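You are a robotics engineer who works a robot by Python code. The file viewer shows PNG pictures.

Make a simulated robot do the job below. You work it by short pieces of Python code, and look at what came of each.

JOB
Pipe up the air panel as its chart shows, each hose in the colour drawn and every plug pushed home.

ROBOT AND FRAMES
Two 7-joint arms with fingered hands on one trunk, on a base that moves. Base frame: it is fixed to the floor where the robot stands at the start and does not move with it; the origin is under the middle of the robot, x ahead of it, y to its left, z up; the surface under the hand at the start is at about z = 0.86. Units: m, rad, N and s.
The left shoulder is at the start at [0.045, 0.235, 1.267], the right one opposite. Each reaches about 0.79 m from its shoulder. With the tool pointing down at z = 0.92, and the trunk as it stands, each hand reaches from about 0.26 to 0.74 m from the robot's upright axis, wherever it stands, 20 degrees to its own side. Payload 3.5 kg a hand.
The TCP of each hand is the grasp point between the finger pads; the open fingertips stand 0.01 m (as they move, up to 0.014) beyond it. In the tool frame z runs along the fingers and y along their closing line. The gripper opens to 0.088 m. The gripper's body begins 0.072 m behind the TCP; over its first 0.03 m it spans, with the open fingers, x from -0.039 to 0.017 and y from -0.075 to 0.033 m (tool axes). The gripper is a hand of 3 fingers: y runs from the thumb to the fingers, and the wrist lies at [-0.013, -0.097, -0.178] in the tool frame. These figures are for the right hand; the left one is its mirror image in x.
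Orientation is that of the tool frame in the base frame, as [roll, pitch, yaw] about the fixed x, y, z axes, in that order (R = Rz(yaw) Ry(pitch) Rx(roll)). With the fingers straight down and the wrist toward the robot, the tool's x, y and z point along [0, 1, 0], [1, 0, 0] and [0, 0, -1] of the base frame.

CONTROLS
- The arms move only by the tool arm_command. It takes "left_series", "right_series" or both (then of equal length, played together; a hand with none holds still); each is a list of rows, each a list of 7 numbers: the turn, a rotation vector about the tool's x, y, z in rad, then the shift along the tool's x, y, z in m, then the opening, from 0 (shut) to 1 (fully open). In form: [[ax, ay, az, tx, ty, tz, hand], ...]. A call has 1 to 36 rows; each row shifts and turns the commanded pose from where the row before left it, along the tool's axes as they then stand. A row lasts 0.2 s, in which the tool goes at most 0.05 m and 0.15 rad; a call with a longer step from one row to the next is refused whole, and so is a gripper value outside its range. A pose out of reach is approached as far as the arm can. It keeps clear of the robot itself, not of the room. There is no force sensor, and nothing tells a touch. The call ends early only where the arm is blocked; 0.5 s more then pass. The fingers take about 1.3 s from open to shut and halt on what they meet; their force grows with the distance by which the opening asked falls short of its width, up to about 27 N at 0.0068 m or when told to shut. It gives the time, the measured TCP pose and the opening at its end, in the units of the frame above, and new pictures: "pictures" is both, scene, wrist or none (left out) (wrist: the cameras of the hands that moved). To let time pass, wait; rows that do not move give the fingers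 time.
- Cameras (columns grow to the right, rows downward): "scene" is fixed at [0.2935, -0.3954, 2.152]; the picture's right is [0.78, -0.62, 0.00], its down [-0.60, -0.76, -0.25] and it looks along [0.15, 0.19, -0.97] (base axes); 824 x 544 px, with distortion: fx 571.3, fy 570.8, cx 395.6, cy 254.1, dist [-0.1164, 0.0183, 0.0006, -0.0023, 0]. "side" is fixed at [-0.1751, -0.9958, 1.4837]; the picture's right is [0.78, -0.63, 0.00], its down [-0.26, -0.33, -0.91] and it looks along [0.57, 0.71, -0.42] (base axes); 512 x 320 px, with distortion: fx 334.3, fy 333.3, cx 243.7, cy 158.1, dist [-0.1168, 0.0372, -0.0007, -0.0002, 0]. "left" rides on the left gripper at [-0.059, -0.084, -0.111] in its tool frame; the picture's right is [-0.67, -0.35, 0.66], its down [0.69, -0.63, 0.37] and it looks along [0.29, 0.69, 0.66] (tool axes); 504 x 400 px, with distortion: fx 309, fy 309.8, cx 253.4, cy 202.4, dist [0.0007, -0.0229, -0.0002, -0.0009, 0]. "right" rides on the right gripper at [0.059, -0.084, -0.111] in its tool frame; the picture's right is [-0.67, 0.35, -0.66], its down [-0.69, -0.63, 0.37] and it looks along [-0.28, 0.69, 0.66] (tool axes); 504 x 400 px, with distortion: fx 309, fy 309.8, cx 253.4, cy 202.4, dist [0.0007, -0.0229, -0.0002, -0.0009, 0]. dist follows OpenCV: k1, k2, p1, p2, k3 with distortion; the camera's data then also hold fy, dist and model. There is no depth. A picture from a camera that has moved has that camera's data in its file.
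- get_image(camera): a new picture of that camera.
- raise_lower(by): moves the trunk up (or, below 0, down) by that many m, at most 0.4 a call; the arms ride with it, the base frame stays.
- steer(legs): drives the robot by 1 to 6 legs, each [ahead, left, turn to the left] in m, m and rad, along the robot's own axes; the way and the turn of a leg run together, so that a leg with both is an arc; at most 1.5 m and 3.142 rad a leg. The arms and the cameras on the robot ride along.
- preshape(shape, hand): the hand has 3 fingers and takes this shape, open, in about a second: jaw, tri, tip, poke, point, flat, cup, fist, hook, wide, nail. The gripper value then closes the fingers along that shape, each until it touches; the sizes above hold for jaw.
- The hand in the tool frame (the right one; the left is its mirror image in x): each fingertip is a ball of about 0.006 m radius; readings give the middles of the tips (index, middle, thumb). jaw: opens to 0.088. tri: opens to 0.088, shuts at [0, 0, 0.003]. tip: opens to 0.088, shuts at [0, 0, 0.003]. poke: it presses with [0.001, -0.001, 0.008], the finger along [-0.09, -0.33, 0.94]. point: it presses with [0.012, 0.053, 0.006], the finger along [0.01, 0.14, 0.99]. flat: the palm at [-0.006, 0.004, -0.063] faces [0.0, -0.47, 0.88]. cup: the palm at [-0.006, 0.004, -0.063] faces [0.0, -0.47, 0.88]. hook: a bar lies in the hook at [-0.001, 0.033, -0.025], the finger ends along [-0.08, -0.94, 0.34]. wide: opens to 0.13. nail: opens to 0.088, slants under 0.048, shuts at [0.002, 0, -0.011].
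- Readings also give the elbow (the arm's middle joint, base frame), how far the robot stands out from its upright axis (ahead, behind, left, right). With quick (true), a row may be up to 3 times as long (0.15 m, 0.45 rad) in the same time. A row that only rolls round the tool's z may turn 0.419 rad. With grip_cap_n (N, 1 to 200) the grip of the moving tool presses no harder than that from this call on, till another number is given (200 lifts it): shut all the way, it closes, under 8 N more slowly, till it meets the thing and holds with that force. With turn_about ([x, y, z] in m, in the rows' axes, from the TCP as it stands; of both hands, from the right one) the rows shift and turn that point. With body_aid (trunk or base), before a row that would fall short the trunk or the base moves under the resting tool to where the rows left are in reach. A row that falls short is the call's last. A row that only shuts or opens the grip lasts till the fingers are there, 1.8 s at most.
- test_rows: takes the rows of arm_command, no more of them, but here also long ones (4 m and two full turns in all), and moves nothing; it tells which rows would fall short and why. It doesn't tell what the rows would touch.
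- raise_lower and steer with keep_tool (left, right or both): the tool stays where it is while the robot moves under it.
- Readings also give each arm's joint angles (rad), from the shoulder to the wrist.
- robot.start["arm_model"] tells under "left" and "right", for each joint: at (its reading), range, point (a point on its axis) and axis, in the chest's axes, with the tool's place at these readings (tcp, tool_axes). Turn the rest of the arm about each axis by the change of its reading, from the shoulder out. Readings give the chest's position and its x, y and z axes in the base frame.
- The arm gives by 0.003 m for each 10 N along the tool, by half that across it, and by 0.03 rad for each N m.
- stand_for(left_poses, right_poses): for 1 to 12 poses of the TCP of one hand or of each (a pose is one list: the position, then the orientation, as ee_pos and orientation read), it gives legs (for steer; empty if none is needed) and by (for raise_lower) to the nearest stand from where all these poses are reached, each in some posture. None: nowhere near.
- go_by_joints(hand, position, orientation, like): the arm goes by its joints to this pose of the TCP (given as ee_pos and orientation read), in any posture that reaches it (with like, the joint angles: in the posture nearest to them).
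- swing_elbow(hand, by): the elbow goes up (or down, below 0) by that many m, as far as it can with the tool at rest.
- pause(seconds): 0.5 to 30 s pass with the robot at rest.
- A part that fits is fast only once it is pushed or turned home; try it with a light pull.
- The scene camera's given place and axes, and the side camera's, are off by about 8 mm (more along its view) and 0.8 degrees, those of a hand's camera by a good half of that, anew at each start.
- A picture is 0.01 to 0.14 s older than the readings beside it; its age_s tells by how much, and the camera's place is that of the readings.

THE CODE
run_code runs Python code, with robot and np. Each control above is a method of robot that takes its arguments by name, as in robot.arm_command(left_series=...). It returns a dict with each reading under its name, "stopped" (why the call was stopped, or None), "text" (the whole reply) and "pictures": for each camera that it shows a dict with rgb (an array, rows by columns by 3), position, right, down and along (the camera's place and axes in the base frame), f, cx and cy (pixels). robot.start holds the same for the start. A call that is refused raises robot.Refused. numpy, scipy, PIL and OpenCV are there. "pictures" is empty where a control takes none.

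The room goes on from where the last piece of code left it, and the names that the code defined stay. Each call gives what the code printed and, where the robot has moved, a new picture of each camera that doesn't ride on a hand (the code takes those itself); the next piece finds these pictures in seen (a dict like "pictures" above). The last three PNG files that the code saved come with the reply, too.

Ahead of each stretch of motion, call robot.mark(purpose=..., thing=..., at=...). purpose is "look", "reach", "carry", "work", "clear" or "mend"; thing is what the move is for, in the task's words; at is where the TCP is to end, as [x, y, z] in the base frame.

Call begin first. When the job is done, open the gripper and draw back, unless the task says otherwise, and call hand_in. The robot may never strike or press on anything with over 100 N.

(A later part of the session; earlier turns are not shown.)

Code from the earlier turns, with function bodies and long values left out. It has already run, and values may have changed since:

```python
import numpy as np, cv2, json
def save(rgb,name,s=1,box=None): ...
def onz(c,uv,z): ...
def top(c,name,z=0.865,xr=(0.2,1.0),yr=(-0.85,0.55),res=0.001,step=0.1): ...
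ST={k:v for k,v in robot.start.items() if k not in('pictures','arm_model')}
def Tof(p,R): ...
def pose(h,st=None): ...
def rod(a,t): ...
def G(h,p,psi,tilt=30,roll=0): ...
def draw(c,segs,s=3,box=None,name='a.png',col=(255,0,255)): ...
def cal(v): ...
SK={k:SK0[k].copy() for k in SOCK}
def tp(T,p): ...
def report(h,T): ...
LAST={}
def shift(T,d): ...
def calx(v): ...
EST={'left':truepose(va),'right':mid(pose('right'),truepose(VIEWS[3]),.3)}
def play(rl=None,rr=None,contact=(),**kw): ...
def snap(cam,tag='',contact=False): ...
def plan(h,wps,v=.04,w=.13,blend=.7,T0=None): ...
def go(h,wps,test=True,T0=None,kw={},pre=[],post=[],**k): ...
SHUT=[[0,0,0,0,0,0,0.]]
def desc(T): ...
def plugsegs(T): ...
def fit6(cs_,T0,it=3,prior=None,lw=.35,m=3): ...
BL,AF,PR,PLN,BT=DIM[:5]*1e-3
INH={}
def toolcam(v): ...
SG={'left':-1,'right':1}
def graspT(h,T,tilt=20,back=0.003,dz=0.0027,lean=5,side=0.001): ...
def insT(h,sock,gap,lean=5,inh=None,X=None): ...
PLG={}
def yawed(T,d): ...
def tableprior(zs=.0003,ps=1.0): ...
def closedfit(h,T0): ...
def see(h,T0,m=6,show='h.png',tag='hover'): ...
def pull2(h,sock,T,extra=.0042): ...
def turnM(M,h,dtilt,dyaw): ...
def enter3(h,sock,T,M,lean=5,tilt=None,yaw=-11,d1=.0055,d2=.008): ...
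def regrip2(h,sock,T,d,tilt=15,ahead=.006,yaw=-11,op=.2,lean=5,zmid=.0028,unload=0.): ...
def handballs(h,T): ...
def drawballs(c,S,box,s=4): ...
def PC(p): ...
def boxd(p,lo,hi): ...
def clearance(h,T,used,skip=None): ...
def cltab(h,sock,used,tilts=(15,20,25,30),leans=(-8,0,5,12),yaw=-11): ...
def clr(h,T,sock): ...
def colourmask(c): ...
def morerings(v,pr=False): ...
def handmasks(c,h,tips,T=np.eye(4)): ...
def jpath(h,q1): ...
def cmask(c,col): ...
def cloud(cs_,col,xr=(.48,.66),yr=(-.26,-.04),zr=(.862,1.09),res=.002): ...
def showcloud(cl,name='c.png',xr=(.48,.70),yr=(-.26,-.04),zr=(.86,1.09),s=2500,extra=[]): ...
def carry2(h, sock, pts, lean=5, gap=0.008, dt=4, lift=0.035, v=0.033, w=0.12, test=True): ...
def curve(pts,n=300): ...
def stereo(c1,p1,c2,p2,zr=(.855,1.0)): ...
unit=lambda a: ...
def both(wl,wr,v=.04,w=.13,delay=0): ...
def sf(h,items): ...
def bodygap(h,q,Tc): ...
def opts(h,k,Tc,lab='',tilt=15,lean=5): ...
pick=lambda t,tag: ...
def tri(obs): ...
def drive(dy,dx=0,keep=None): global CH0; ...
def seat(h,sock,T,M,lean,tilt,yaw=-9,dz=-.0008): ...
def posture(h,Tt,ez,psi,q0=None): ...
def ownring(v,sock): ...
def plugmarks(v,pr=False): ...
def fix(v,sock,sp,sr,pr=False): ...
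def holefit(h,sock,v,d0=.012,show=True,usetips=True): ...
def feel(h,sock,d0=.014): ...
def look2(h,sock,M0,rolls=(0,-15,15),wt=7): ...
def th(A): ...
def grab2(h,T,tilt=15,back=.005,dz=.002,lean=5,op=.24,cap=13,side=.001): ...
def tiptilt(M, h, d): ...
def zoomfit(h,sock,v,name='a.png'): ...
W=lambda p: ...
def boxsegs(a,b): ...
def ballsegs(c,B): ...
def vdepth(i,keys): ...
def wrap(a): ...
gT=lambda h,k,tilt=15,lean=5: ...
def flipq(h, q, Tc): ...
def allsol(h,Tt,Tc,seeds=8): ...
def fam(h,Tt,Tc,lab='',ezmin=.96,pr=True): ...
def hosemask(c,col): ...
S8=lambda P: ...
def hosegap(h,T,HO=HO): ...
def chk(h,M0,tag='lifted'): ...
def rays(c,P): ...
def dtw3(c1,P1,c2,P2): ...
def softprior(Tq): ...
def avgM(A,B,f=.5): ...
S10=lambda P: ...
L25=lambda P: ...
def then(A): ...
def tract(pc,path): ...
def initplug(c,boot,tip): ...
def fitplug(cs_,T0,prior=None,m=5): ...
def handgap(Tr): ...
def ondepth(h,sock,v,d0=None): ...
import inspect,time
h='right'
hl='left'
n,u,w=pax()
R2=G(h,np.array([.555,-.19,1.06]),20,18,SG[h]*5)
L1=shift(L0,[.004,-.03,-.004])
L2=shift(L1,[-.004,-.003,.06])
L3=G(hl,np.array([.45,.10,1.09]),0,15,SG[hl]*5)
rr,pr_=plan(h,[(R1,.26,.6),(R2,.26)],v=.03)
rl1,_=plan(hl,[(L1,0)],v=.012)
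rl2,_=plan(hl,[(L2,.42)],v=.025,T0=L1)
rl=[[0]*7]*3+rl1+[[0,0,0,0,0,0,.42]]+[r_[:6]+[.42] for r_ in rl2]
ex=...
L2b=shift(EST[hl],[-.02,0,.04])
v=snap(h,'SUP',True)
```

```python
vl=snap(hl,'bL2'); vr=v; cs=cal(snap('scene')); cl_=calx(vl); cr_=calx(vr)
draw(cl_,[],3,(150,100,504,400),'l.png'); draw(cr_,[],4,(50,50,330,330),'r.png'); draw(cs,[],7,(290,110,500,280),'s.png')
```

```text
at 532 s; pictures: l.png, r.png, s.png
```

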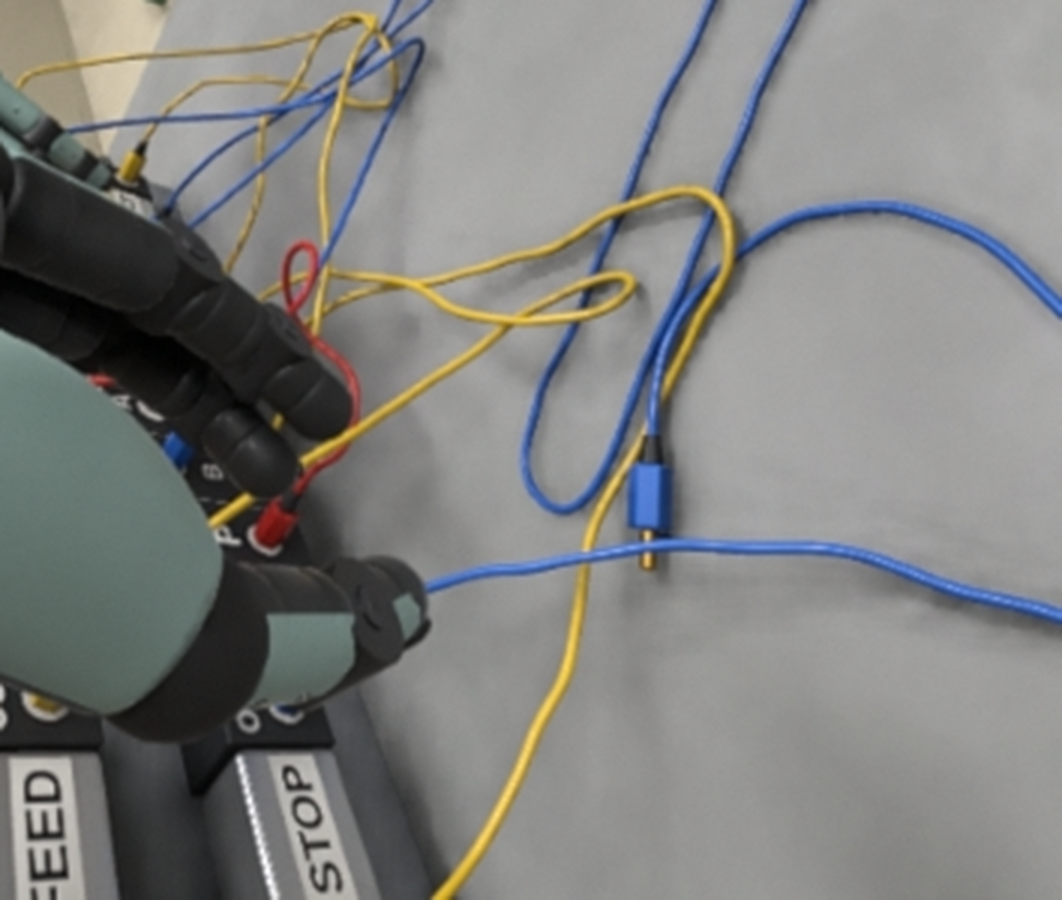

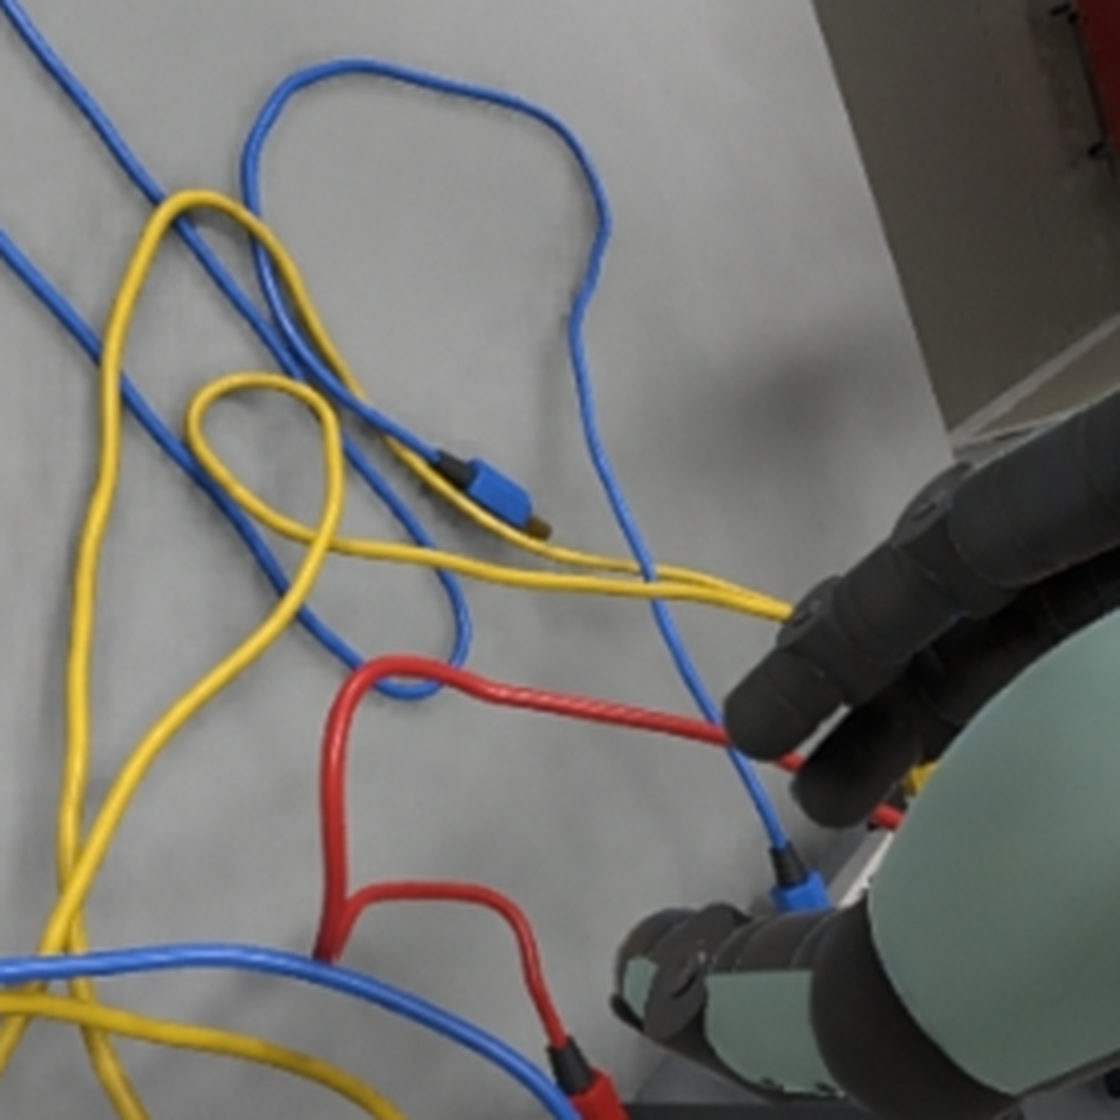

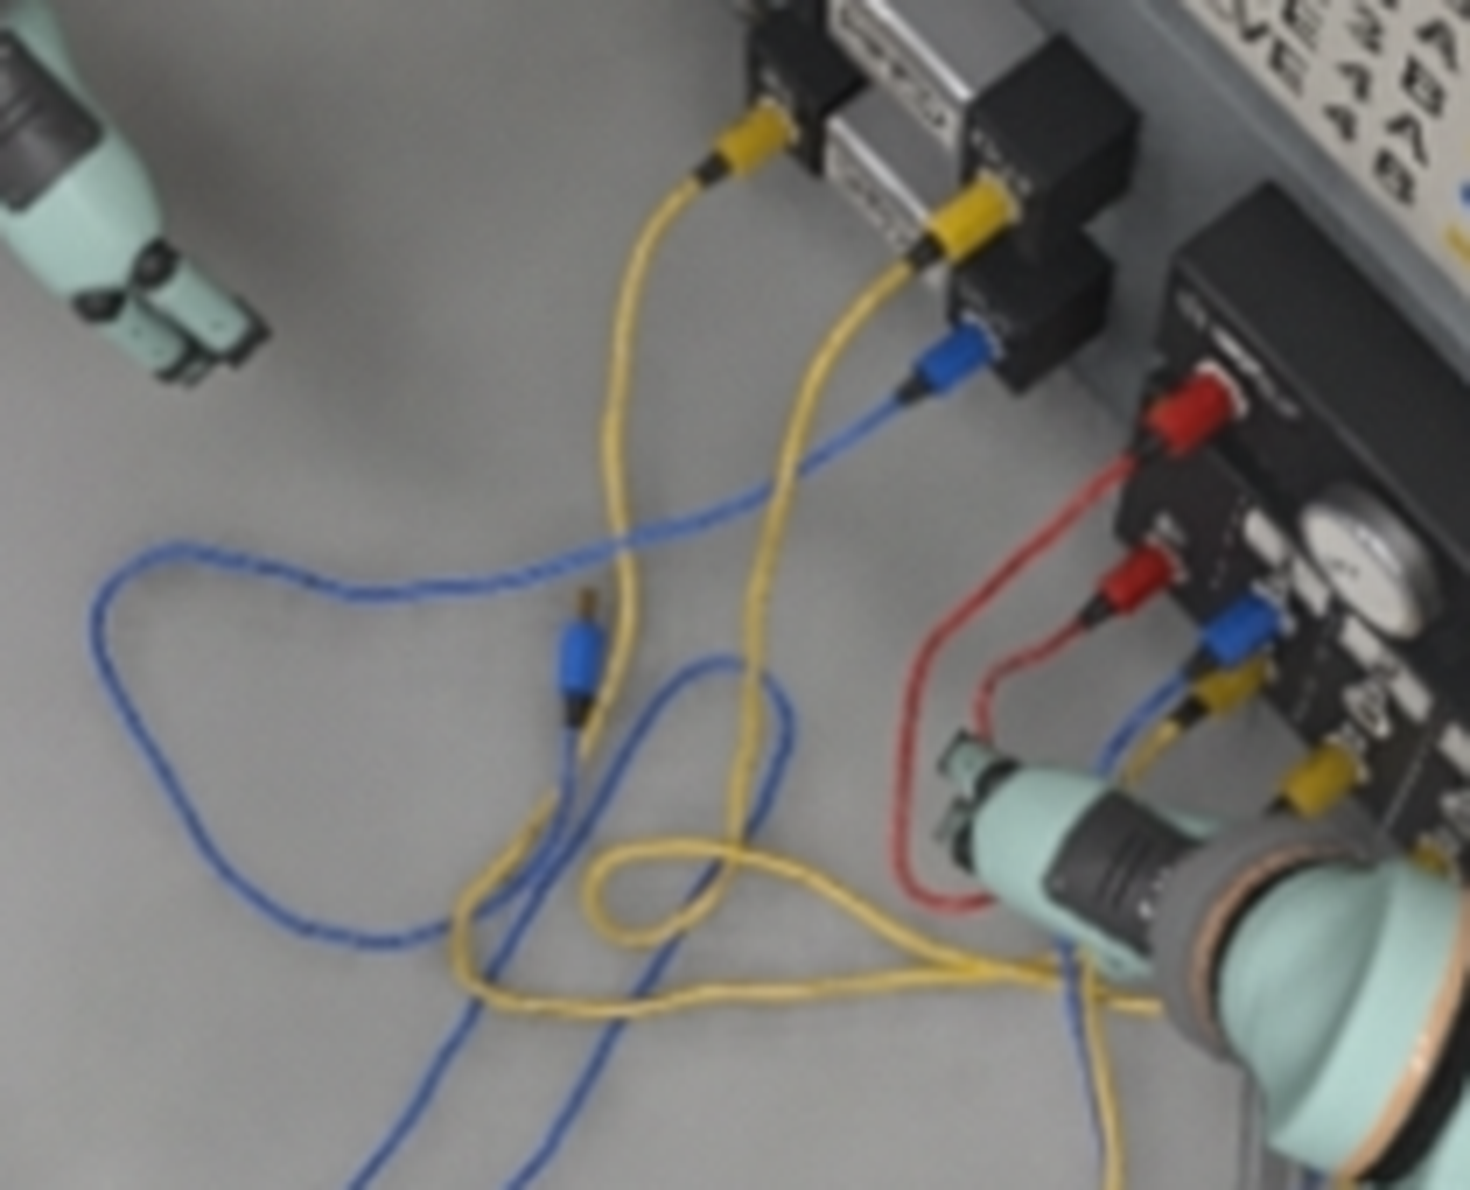

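```python
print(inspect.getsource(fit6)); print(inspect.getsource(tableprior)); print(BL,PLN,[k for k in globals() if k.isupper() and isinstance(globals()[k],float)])
T=PLG['bL2']
for c_ in(cl_,cr_): c_['occ']=np.zeros(c_['rgb'].shape[:2],bool)
for c_,nm in((cl_,'l'),(cr_,'r')):
    best=None
    for ro in(0,20,40):
        Tq,e,sd=fit6([c_],T@Tof([0,0,0],rod(ex,np.radians(ro))),prior=tableprior(),m=5)
        if best is None or e<best[0]: best=(e,Tq)
    print(nm,desc(best[1]),best[0]); c_['Tp']=best[1]
cs['Tp']=T
a=T[:3,0]; lat=np.array([a[1],-a[0],0])
for c_,nm in((cl_,'l'),(cr_,'r'),(cs,'s')):
    m=hosemask(c_,'y'); yy,xx=np.nonzero(m); X=onz(c_,np.c_[xx,yy],.8635); P=c_['Tp']; a=P[:3,0]; lat=np.array([a[1],-a[0],0]); d=X-P[:3,3]; al=d@a*1e3; la=d@lat*1e3
    print(nm,[(s,round(float(np.median(la[(abs(al-s)<3)&(la>0)&(la<28)])),1)) for s in range(-30,41,10) if ((abs(al-s)<3)&(la>0)&(la<28)).any()])
def P_(pts,s,box): return (np.array(pts,float)+.5)/s-.5+np.array(box[:2])
bl,br,bs=(150,100),(50,50),(290,110)
FOs=P_([(915,262),(850,325),(810,400),(788,470),(765,570),(753,660),(745,760),(735,850)],7,bs)
FOl=P_([(150,560),(210,522),(300,465),(360,425),(440,372),(510,325),(570,292)],3,bl)
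X_FO=stereo(cs,FOs,cl_,FOl,zr=(.86,1.06)); print(np.round(X_FO,3))
SOs=P_([(850,440),(760,495),(690,522),(625,543),(540,572),(440,590),(350,593)],7,bs)
SOr=P_([(780,845),(725,730),(680,655),(650,575),(610,500),(580,380),(577,315),(603,235)],4,br)
X_SO=stereo(cs,SOs,cr_,SOr,zr=(.86,.98)); print(np.round(X_SO,3))
Rs=P_([(1130,460),(1060,525),(990,590),(925,660),(905,760),(900,860),(945,908)],7,bs)
Rr=P_([(900,822),(790,762),(720,735),(600,712),(490,688),(400,660),(340,705),(332,800),(333,900),(325,955)],4,br)
X_R=stereo(cs,Rs,cr_,Rr,zr=(.9,1.08)); print(np.round(X_R,3))
```

```text
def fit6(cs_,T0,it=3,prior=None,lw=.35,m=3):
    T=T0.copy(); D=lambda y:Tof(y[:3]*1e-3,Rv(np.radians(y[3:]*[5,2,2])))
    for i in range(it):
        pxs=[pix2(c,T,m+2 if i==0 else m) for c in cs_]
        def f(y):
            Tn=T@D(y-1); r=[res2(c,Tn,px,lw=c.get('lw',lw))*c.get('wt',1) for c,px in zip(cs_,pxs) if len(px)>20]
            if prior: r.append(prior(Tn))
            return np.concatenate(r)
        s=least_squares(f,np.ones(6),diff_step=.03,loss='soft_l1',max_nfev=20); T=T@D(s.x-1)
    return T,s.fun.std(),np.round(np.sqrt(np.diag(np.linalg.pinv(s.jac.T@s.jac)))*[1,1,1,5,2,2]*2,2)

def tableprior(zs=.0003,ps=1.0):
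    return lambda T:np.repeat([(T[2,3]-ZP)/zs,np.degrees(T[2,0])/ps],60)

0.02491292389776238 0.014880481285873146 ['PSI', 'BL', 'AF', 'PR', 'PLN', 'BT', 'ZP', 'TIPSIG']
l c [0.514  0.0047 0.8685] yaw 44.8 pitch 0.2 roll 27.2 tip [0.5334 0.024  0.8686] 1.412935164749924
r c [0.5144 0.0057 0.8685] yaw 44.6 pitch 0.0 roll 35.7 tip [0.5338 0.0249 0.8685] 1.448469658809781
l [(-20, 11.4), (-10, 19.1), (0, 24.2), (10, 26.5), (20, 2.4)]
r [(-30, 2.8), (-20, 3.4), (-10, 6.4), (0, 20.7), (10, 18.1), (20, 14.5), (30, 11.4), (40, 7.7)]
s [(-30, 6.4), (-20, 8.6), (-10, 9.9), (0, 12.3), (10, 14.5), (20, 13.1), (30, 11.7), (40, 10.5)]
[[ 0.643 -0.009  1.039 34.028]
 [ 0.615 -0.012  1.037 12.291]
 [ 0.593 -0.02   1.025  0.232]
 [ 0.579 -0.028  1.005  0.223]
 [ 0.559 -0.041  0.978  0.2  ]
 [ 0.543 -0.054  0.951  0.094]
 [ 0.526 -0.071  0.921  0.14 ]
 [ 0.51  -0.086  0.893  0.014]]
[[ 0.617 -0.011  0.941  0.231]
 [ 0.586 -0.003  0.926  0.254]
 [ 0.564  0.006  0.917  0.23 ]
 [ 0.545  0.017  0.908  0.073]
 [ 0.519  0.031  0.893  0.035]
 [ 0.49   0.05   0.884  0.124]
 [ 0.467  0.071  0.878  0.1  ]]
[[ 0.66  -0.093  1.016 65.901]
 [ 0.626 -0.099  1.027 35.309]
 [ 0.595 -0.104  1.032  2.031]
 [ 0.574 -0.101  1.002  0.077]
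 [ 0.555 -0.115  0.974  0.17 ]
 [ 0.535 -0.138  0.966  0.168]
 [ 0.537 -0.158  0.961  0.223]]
at 532 s; pictures: none, as the robot has not moved
```

```python
SIl=P_([(445,892),(505,795),(545,715),(570,660),(580,600),(590,540),(612,490),(640,440),(668,385),(700,320),(728,265)],3,bl)
SIr=P_([(700,574),(650,572),(600,564),(550,550),(500,528),(450,490),(405,450),(385,432),(345,375),(310,310),(280,258),(245,215)],4,br)
SIs=P_([(700,178),(650,235),(622,330),(612,440),(622,530),(628,610),(618,670),(598,725),(575,770),(550,805),(510,850),(468,900),(460,960)],7,bs)
X1=stereo(cl_,SIl,cs,SIs,zr=(.858,.96)); X2=stereo(cr_,SIr,cs,SIs,zr=(.858,.96)); X3=stereo(cl_,SIl,cr_,SIr,zr=(.858,.96))
P=PLG['bL2']; a=P[:3,0]; lat=np.array([a[1],-a[0],0])
for X in(X1,X2,X3):
    d=X[:,:3]-P[:3,3]; print(np.round(np.c_[d@a*1e3,d@lat*1e3,(X[:,2]-.861)*1e3,X[:,3]],1).tolist())
print(AF,PR,BT)
```

```text
[[136.8, 14.1, 78.5, 0.1], [104.6, 4.4, 65.5, 0.2], [79.0, 3.0, 51.5, 0.2], [60.9, 4.7, 39.5, 0.1], [40.5, 10.2, 30.5, 0.1], [18.4, 14.7, 22.5, 0.1], [-1.9, 14.0, 13.0, 0.1], [-22.9, 8.8, 5.0, 0.1], [-45.3, -0.3, 2.0, 0.1], [-69.6, -15.2, 5.0, 0.2], [-89.9, -26.3, 5.5, 0.1]]
[[62.2, 4.3, 47.0, 0.1], [49.9, 7.6, 35.5, 0.1], [33.1, 12.1, 28.5, 0.1], [15.2, 15.6, 23.5, 0.1], [-0.4, 14.8, 16.5, 0.2], [-19.0, 11.1, 12.5, 0.2], [-35.1, 5.7, 8.5, 0.2], [-41.2, 2.3, 5.5, 0.1], [-57.7, -7.5, 3.5, 0.1], [-74.4, -18.3, 4.0, 0.2], [-88.1, -25.7, 5.0, 0.2], [-102.7, -26.9, 8.5, 0.1]]
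[[136.5, 13.5, 79.0, 52.1], [106.4, 9.8, 60.0, 29.3], [79.6, 5.3, 49.0, 10.3], [60.7, 3.8, 40.5, 0.2], [40.5, 10.2, 30.5, 0.2], [18.4, 14.3, 23.0, 0.1], [-1.8, 13.2, 14.0, 0.1], [-22.5, 6.8, 7.5, 0.3], [-45.0, -1.1, 3.0, 0.1], [-69.7, -14.8, 4.5, 0.3], [-89.9, -26.3, 5.5, 0.2]]
0.013770508413430348 0.002847943971239738 0.01110519234869227
at 532 s; pictures: none, as the robot has not moved
```

```python
HO2={'FO':X_FO[2:,:3],'SO':X_SO[:,:3],'red':np.vstack([[SK['SUP']-n*.04],[[.612,-.105,1.056]],X_R[2:,:3]]),'SI':X1[:,:3]}
def off(Tg,P,o):
    a=P[:3,0].copy(); a[2]=0; a/=np.linalg.norm(a); lat=np.array([a[1],-a[0],0]); return shift(Tg,(a*o[0]+lat*o[1]+np.array([0,0,o[2]]))*1e-3)
OFFS=[(0,-15,38),(2,-14,17),(15,-13,16),(15,2,14),(9,2,4),(0,0,0)]
for tilt in(15,18,22):
  for lean in(5,0):
    Tg=graspT(h,P,tilt,.0054,.002,lean,.0005); print(tilt,lean,[hosegap(h,off(Tg,P,o),{k:HO2[k] for k in('FO','red')}) for o in OFFS])
Tg=graspT(h,P,17,.0054,.002,5,.0005)
print(v['tipsread'])
for p in v['tipsread']:
    d=tp(Tg,p)-P[:3,3]; print(np.round([d@a*1e3,d@lat*1e3,(tp(Tg,p)[2]-.861)*1e3],1))
```

```text
15 5 ['FO 17 red 14', 'FO 3 red -0', 'FO -5 red -4', 'FO -16 red -18', 'FO -18 red -22', 'FO -13 red -19']
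15 0 ['FO 25 red 30', 'FO 12 red 17', 'FO 4 red 13', 'FO -7 red -0', 'FO -9 red -5', 'FO -5 red -4']
18 5 ['FO 20 red 17', 'FO 6 red 3', 'FO -3 red -4', 'FO -12 red -16', 'FO -14 red -19', 'FO -9 red -15']
18 0 ['FO 27 red 32', 'FO 14 red 18', 'FO 7 red 13', 'FO -5 red 0', 'FO -7 red -4', 'FO -2 red -1']
22 5 ['FO 24 red 21', 'FO 10 red 7', 'FO 1 red -1', 'FO -8 red -12', 'FO -9 red -15', 'FO -5 red -10']
22 0 ['FO 31 red 34', 'FO 18 red 21', 'FO 9 red 14', 'FO -1 red 3', 'FO -3 red -1', 'FO 2 red 3']
[[ 0.0044  0.0168  0.0031]
 [-0.0085  0.0164  0.0032]
 [-0.0001 -0.0185  0.0029]]
[ -8.7 -17.6   6.8]
[  3.7 -16.9  10.4]
[-4.5 17.7  5.2]
at 532 s; pictures: none, as the robot has not moved
```

```python
LAST['thing']='blue hose plug'
Tg=graspT(h,P,18,.0054,.002,3,.0005); Th=off(Tg,P,(-3,-14,38))
robot.mark(purpose='reach',thing='blue hose plug',at=list(Th[:3,3]))
drive(.093)
A=G(h,np.array([.49,-.035,1.02]),38,20,SG[h]*3); B=off(Tg,P,(-22,-14,80))
wps=[(A,.24),(B,.24),(Th,.24,.6)]
rows,path=plan(h,wps,v=.04)
print([hosegap(h,T_,HO2) for T_,o in path]); print(clr(h,EST[h],None))
```

```text
None [0.0012, -0.1228, 0.001]
['FO 63 SO 136 red 39 SI 177', 'FO 58 SO 129 red 54 SI 158', 'FO 57 SO 118 red 72 SI 139', 'FO 53 SO 97 red 80 SI 112', 'FO 46 SO 70 red 64 SI 80', 'FO 40 SO 46 red 45 SI 54', 'FO 32 SO 27 red 30 SI 36', 'FO 24 SO 18 red 23 SI 27']
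plugs 70 gauge 99 supply 106
at 534 s; pictures: scene, side
```

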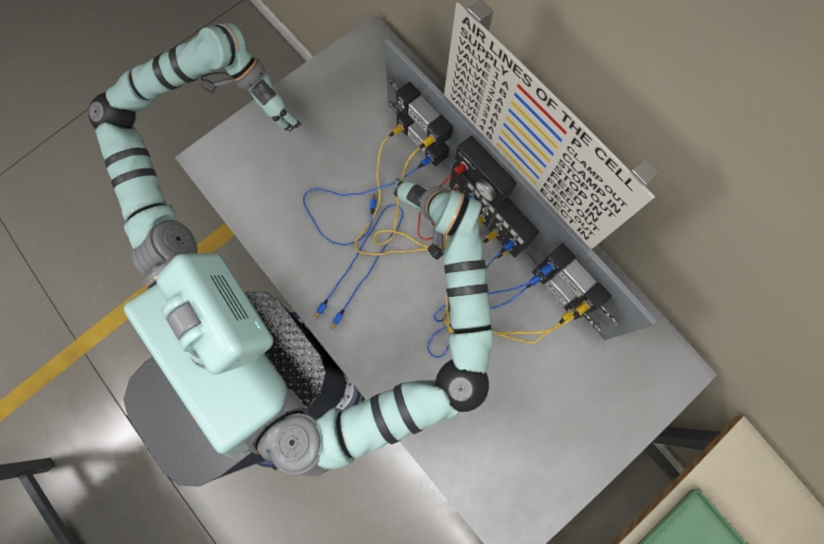

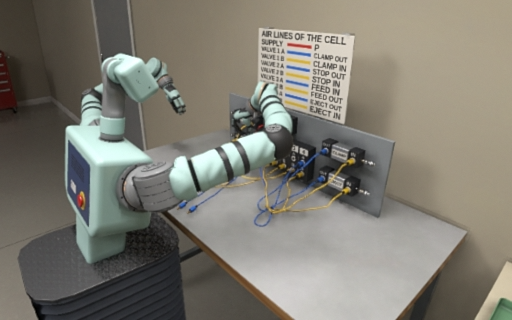

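```python
go(h,wps,v=.04)
v,Tp,e=see(h,PLG['bL2'])
```

```text
right at [0.4976 0.008  0.908 ] err mm [-0.4  -2.11 -0.53] mrad [-1.5 -0.4 -5.8] open 0.0219 
  q [1.719, 0.433, -1.3, 1.255, -1.323, 1.222, 1.354] elbow [0.4007, -0.3512, 1.0891] chest [0.0389, -0.1205, 1.0898]
plug c [0.5136 0.0052 0.8685] yaw 46.4 pitch -0.0 roll 47.7 tip [0.5324 0.025  0.8685] e 1.34 moved 0.7 mm
at 536 s; pictures: scene, side, h.png
```

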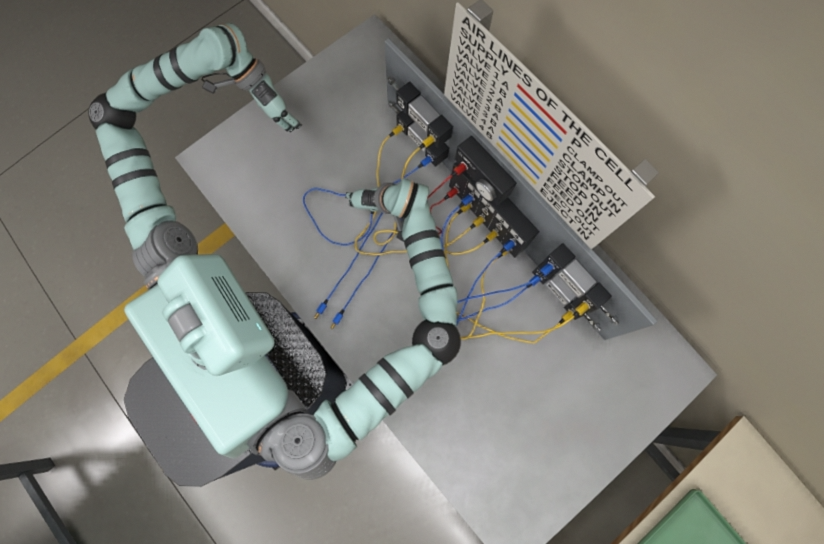

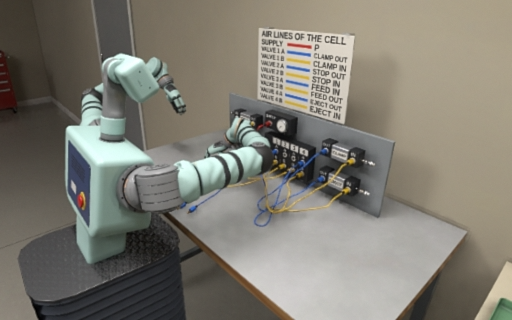

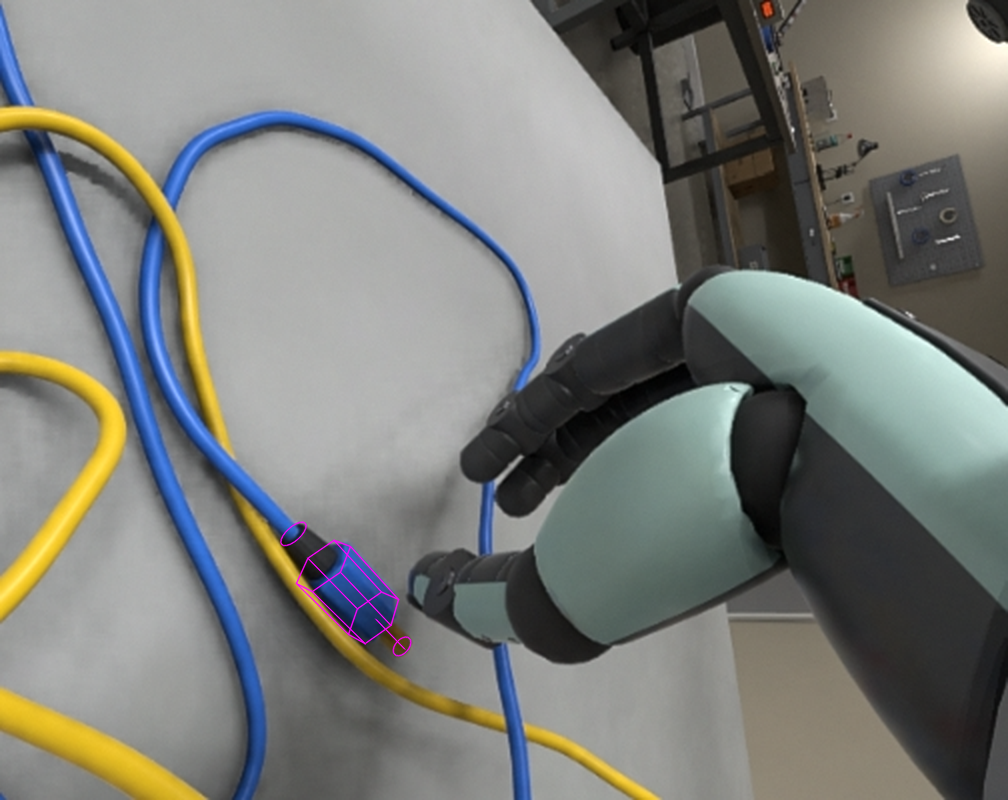

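```python
P=yawed(Tp,-.8); P[:3,3]=.7*Tp[:3,3]+.3*PLG['bL2'][:3,3]; print(desc(P)); PLG['bL2']=P
Tg=graspT(h,P,17,.0054,.002,4,.0005)
robot.mark(purpose='reach',thing='blue hose plug',at=list(Tg[:3,3]))
wps=[(off(Tg,P,o),.24,s) for o,s in[((2,-14,18),1.5),((15,-13,17),1),((15,2,15),1),((9,3,4),1),((0,0,0),.7)]]
r=go(h,wps,v=.009,blend=.4)
v=snap(h,'down',True); draw(calx(v),[],3,(60,150,360,400),'h.png'); save(snap(hl)['rgb'],'l.png')
```

```text
c [0.5138 0.0053 0.8685] yaw 45.6 pitch -0.0 roll 47.7 tip [0.5329 0.0249 0.8685]
right at [0.5099 0.0012 0.872 ] err mm [ 0.28 -0.63  1.47] mrad [ 1.2 -1.7  0.2] open 0.0219 
  q [1.667, 0.382, -1.318, 1.127, -1.302, 1.271, 1.199] elbow [0.3976, -0.3408, 1.0678] chest [0.0389, -0.1204, 1.0898]
at 538 s; pictures: scene, side, h.png, l.png
```

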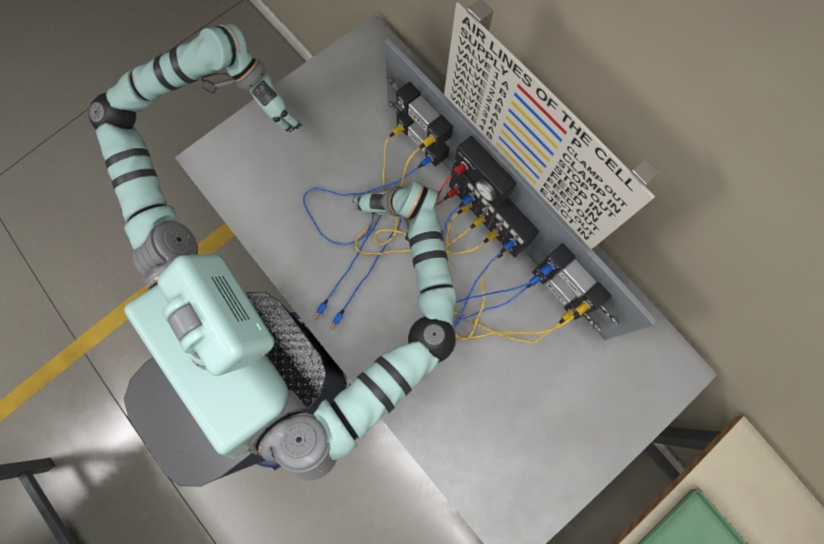

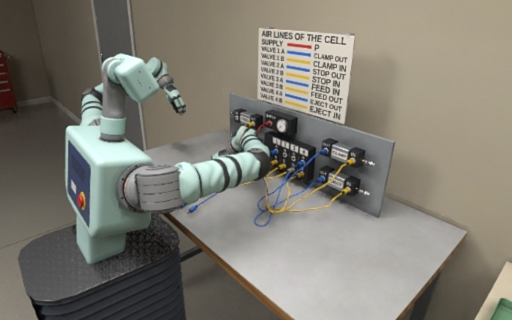

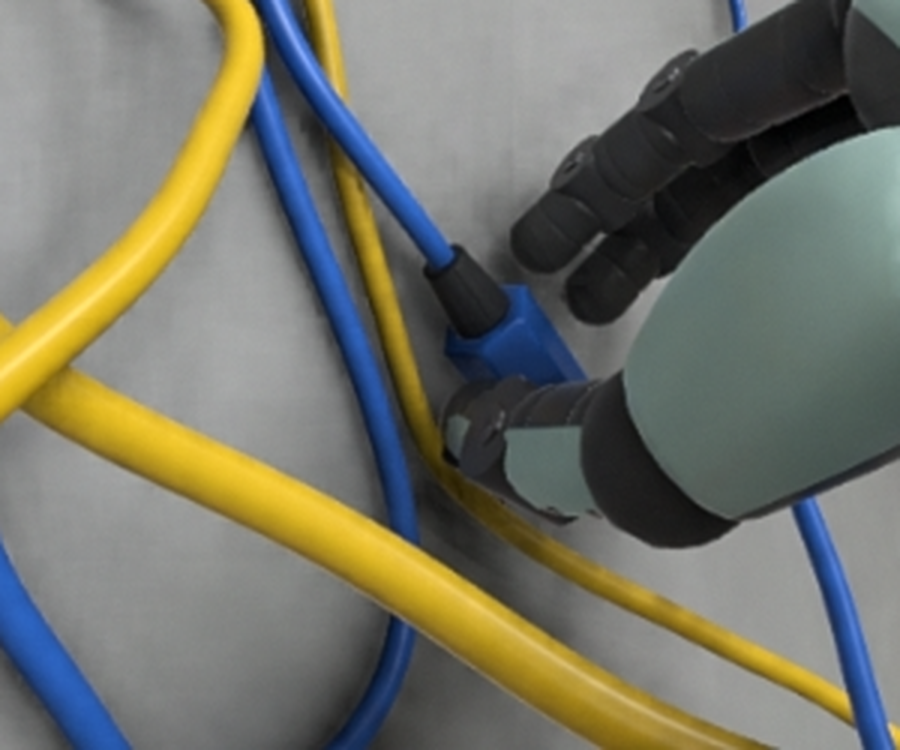

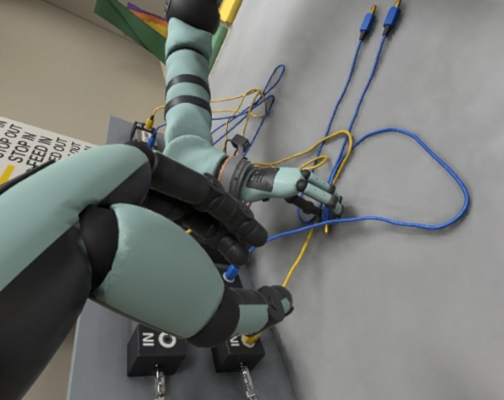

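```python
c=calx(v); c['occ'],_=handmasks(toolcam(v),h,v['tips'])
best=None
for ro in(0,20,40):
    Tq,e,sd=fit6([c],P@Tof([0,0,0],rod(ex,np.radians(ro))),prior=tableprior(.001,3),m=5)
    if best is None or e<best[0]: best=(e,Tq)
Tq=best[1]; print(desc(Tq),best[0]); a=Tq[:3,0]; lat=np.array([a[1],-a[0],0])
for p in v['tips']:
    X=tp(v['T'],p); d=X-Tq[:3,3]; print(np.round([d@a*1e3,d@lat*1e3,d[2]*1e3,(X[2]-.861)*1e3],1))
draw(c,plugsegs(Tq),5,(150,190,310,350),'h.png')
```

```text
c [0.5159 0.0026 0.8682] yaw 45.2 pitch 0.5 roll 40.9 tip [0.5352 0.0221 0.8685] 0.7598531703837682
[ -7.7 -20.    0.5   7.8]
[  4.6 -20.    4.3  11.6]
[-2.4 13.3  0.7  7.9]
at 538 s; pictures: h.png
```

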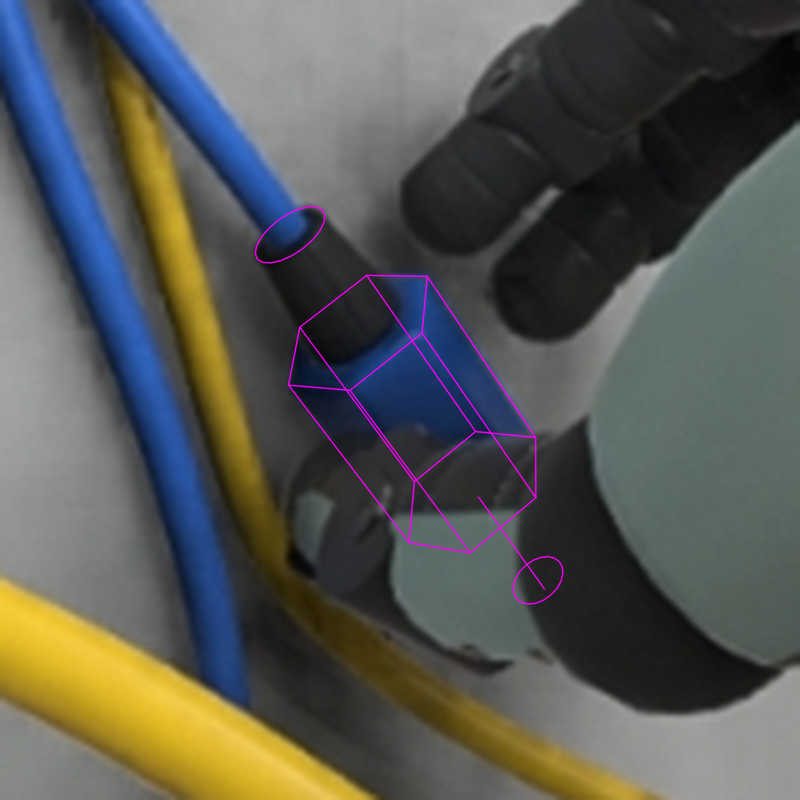

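```python
play(rr=SHUT,contact=(h,),grip_cap_n=13)
v1,M=closedfit(h,shift(Tq,-lat*.003)); print(ST['right_opening'], pose(h)[:3,3]-EST[h][:3,3]); save(v1['rgb'],'w.png')
```

```text
closed c(mm) [-2.2 -1.1  3.3] tilt 17.2 yaw 4.1 tip(mm) [-28.2   0.8  11.4] e 0.76 tips [[-5.9, 11.5, -2.6], [7.3, 9.8, 2.7], [-2.1, -10.3, -1.0]] c [0.5126 0.0033 0.8685] yaw 49.8 pitch 0.1 roll 46.3 
[[0.005, 0.01, 0.0036], [-0.0086, 0.0098, 0.0032], [-0.001, -0.0116, 0.0017]]
0.0102 [-0.0004 -0.0006  0.0005]
at 539 s; pictures: scene, side, a.png, w.png
```

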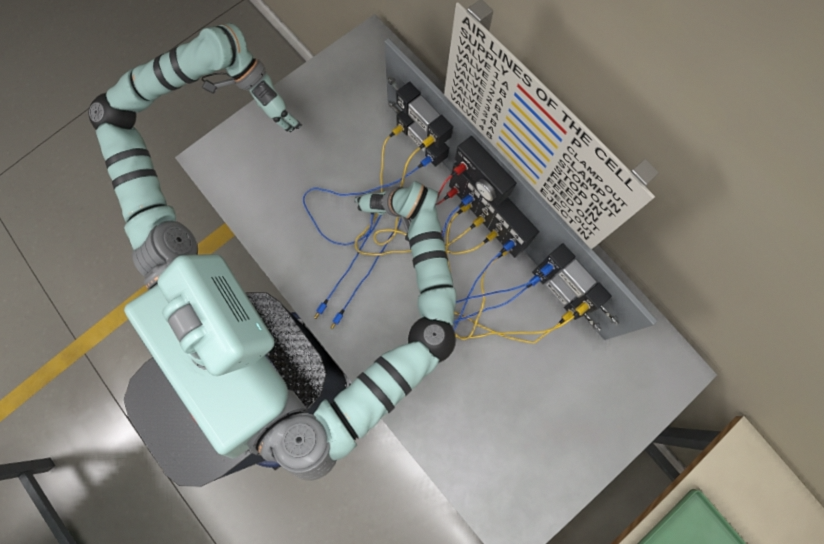

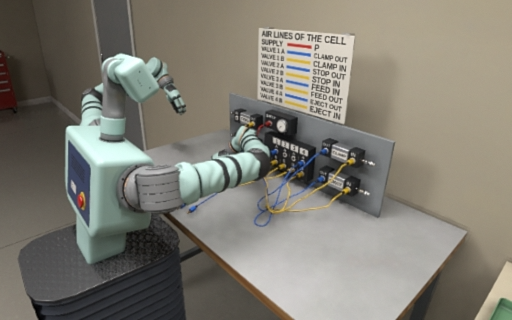

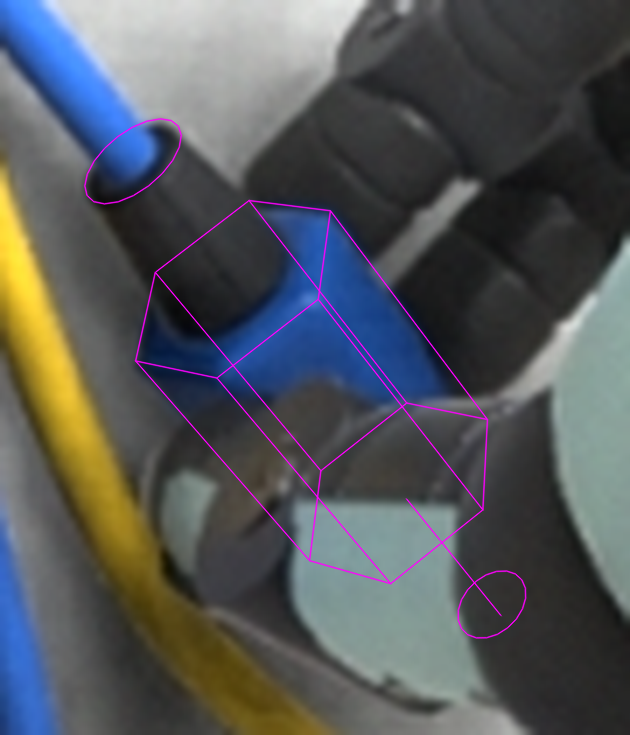

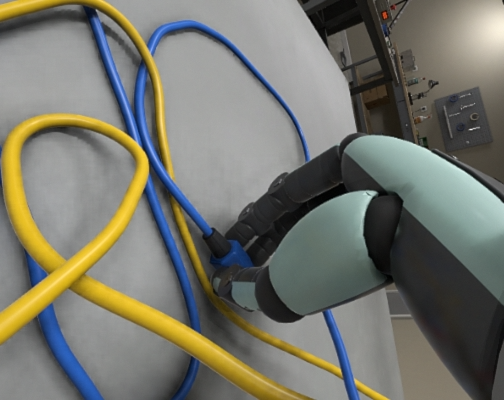

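```python
A=off(EST[h],P,(-8,-2,10)); B=off(EST[h],P,(-22,-3,28))
robot.mark(purpose='carry',thing='blue hose plug to valve 2A',at=list(SK['2A']-n*.03))
go(h,[(A,0),(B,0)],v=.012); Mh=chk(h,M)
```

```text
right at [ 0.4917 -0.0119  0.898 ] err mm [-0.61 -0.09 -1.08] mrad [ 0.2 -1.1 -0.6] open 0.0088 
  q [1.686, 0.48, -1.302, 1.3, -1.306, 1.244, 1.307] elbow [0.3992, -0.3681, 1.0829] chest [0.0388, -0.1208, 1.0898]
in hand c(mm) [-2.2 -1.1  3.3] tilt 18.5 yaw 3.1 tip(mm) [-28.1   0.3  12. ] e 0.96 tips [[-6.1, 11.5, -2.3], [6.8, 10.2, 2.9], [-1.5, -10.2, -0.5]] c [ 0.4953 -0.0102  0.896 ] yaw 48.9 pitch -1.2 roll 47.6 
opening 0.0088
at 541 s; pictures: scene, side, a.png, w.png
```

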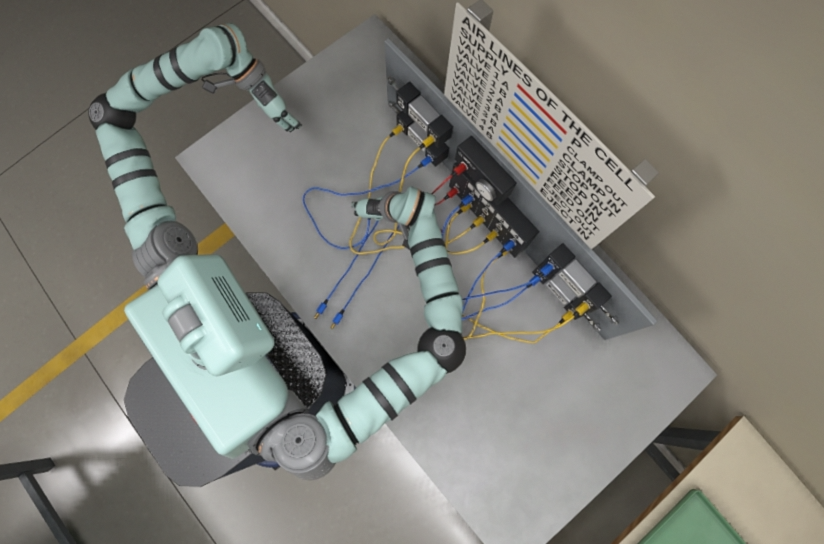

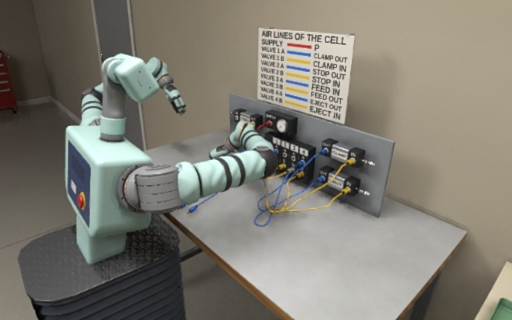

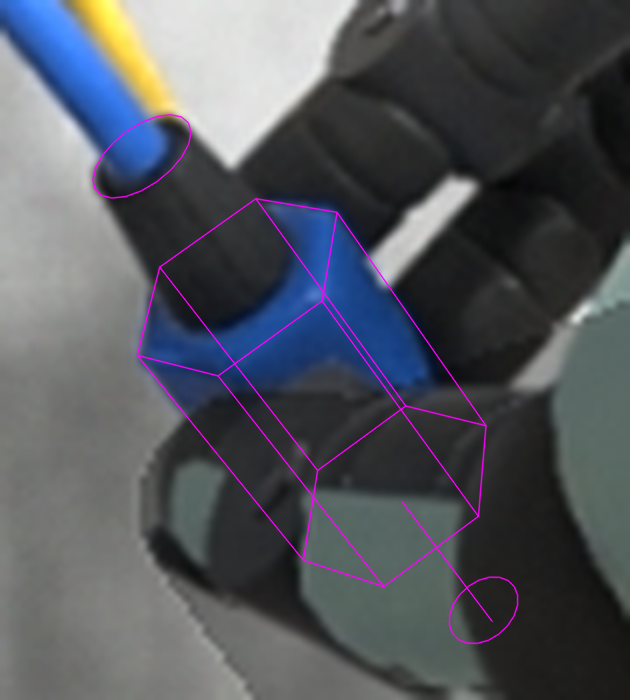

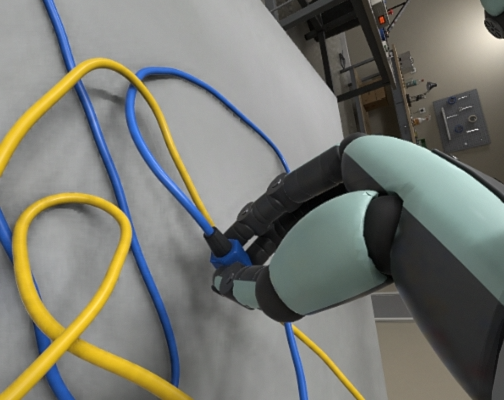

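```python
INH[h]=Mh
pts=[(.2,[.455,-.055,.965],.8),(.6,[.47,-.16,1.01],1),(.9,[.555,-.205,1.008],1),(1,lambda p:p+[-.03,-.003,.012],.7)]
Mx=carry2(h,'2A',pts,lean=5,gap=.008,dt=2,lift=0,v=.03,test='show')
Ti=insT(h,'2A',.008,5,Mx); print(clr(h,Ti,'2A'),'|',clr(h,insT(h,'2A',-.0145,5,Mx),'2A'),'|',clr(h,insT(h,'2A',-.0145,5,turnM(Mx,h,3,-11)),'2A'))
Mx=carry2(h,'2A',pts,lean=5,gap=.008,dt=2,lift=0,v=.03)
v,T,M=look2(h,'2A',INH[h]); print(ST['right_opening'])
```

```text
clear: [['plugs', '161'], ['plugs', '89'], ['plugs', '35'], ['plugs', '19']]
plugs 19 gauge 25 valves 27 | valves 4 gauge 5 supply 11 | valves 9 gauge 10 supply 15
clear: [['plugs', '161'], ['plugs', '89'], ['plugs', '35'], ['plugs', '19']]
right at [ 0.6413 -0.1933  0.9716] err mm [ 0.09 -1.4   0.14] mrad [3.7 3.3 1. ] open 0.0087 
  q [1.679, 0.918, -1.246, 1.361, -1.433, 1.004, 1.908] elbow [0.3666, -0.4889, 1.1223] chest [0.0379, -0.1201, 1.0894]
loc right ['2A', 'SO', '2B', '3B', 'FO'] tcp shift mm [0.12 0.72 0.46] rot [ 1.  -0.3  0.2] max px 0.41
in hand c(mm) [-1.8 -1.2  3.4] tilt 21.3 yaw 3.9 tip(mm) [-27.2   0.7  13.3] e 1.37 tips [[-5.4, 11.7, -2.1], [7.2, 10.0, 3.6], [-1.3, -10.2, -0.5]] c [ 0.6441 -0.1939  0.9691] yaw 2.6 pitch -0.8 roll 46.4 
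2A: tip depth -8.2 right -0.2 up 0.2 mm | axis right -1.0 up -0.8 deg
0.0087
at 545 s; pictures: scene, side, a.png, w.png
```

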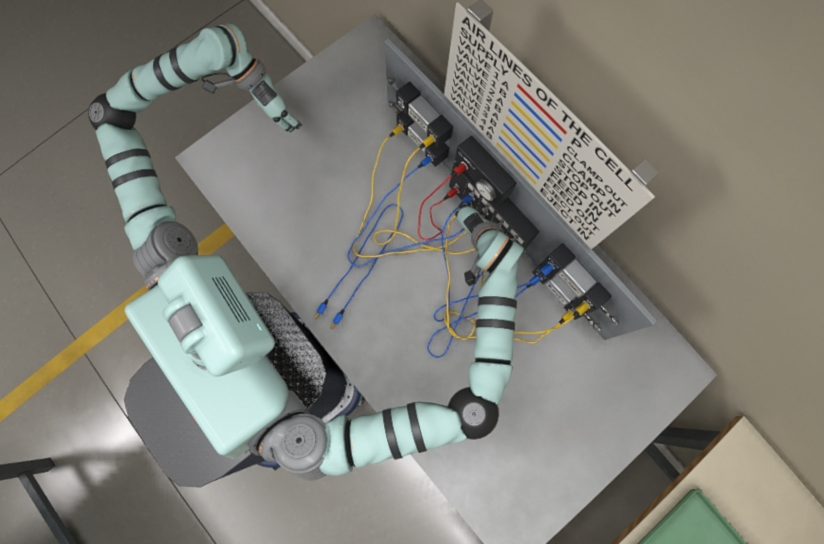

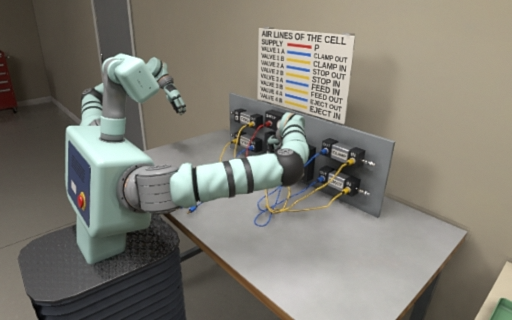

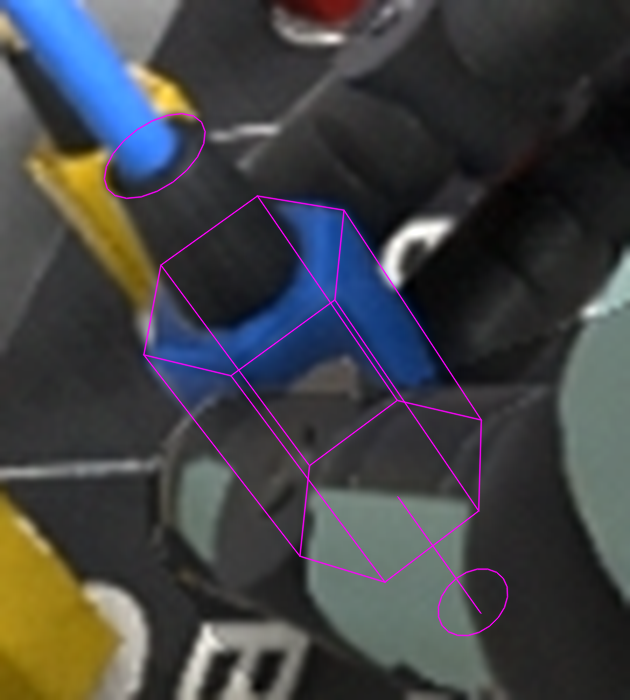

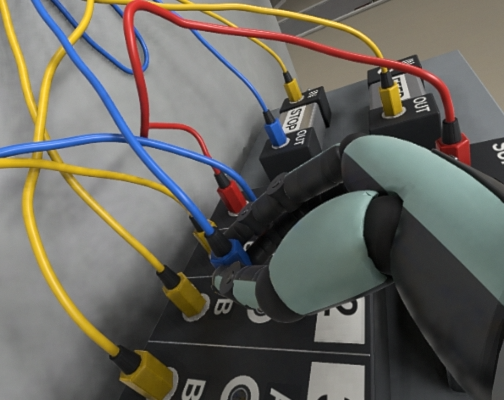

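```python
v,T,M,d=enter3(h,'2A',T,M,lean=5,tilt=22,yaw=-8,d1=.006,d2=.009); save(v['rgb'],'w.png'); print(ST['right_opening'])
```

```text
aim c(mm) [-1.8 -1.5  3.4] tilt 22.0 yaw -8.0 tip(mm) [-26.9  -5.3  13.6]
loc right ['3A', '2B', '3B'] tcp shift mm [-0.38 -0.11  1.22] rot [ 0.8  0.7 -0.3] max px 0.86
hand vs command: depth -0.3 right 0.7 up 0.8 mm [-3.8 -1.4 -3.4]
2A in bore: depth 7.3 axis right -1.1 up 0.3 deg | centre right 0.7 up -0.5 mm | e 1.13
c(mm) [ 0.  -1.3  4.1] tilt 21.9 yaw -6.7 tip(mm) [-25.2  -4.5  14.2] | tips (along,right,up) [[-7.1, -10.7, -1.6], [6.7, -9.9, 5.2], [-1.3, 9.5, 0.7]] TCP to face 21.7
0.0084
at 547 s; pictures: scene, side, a.png, w.png
```

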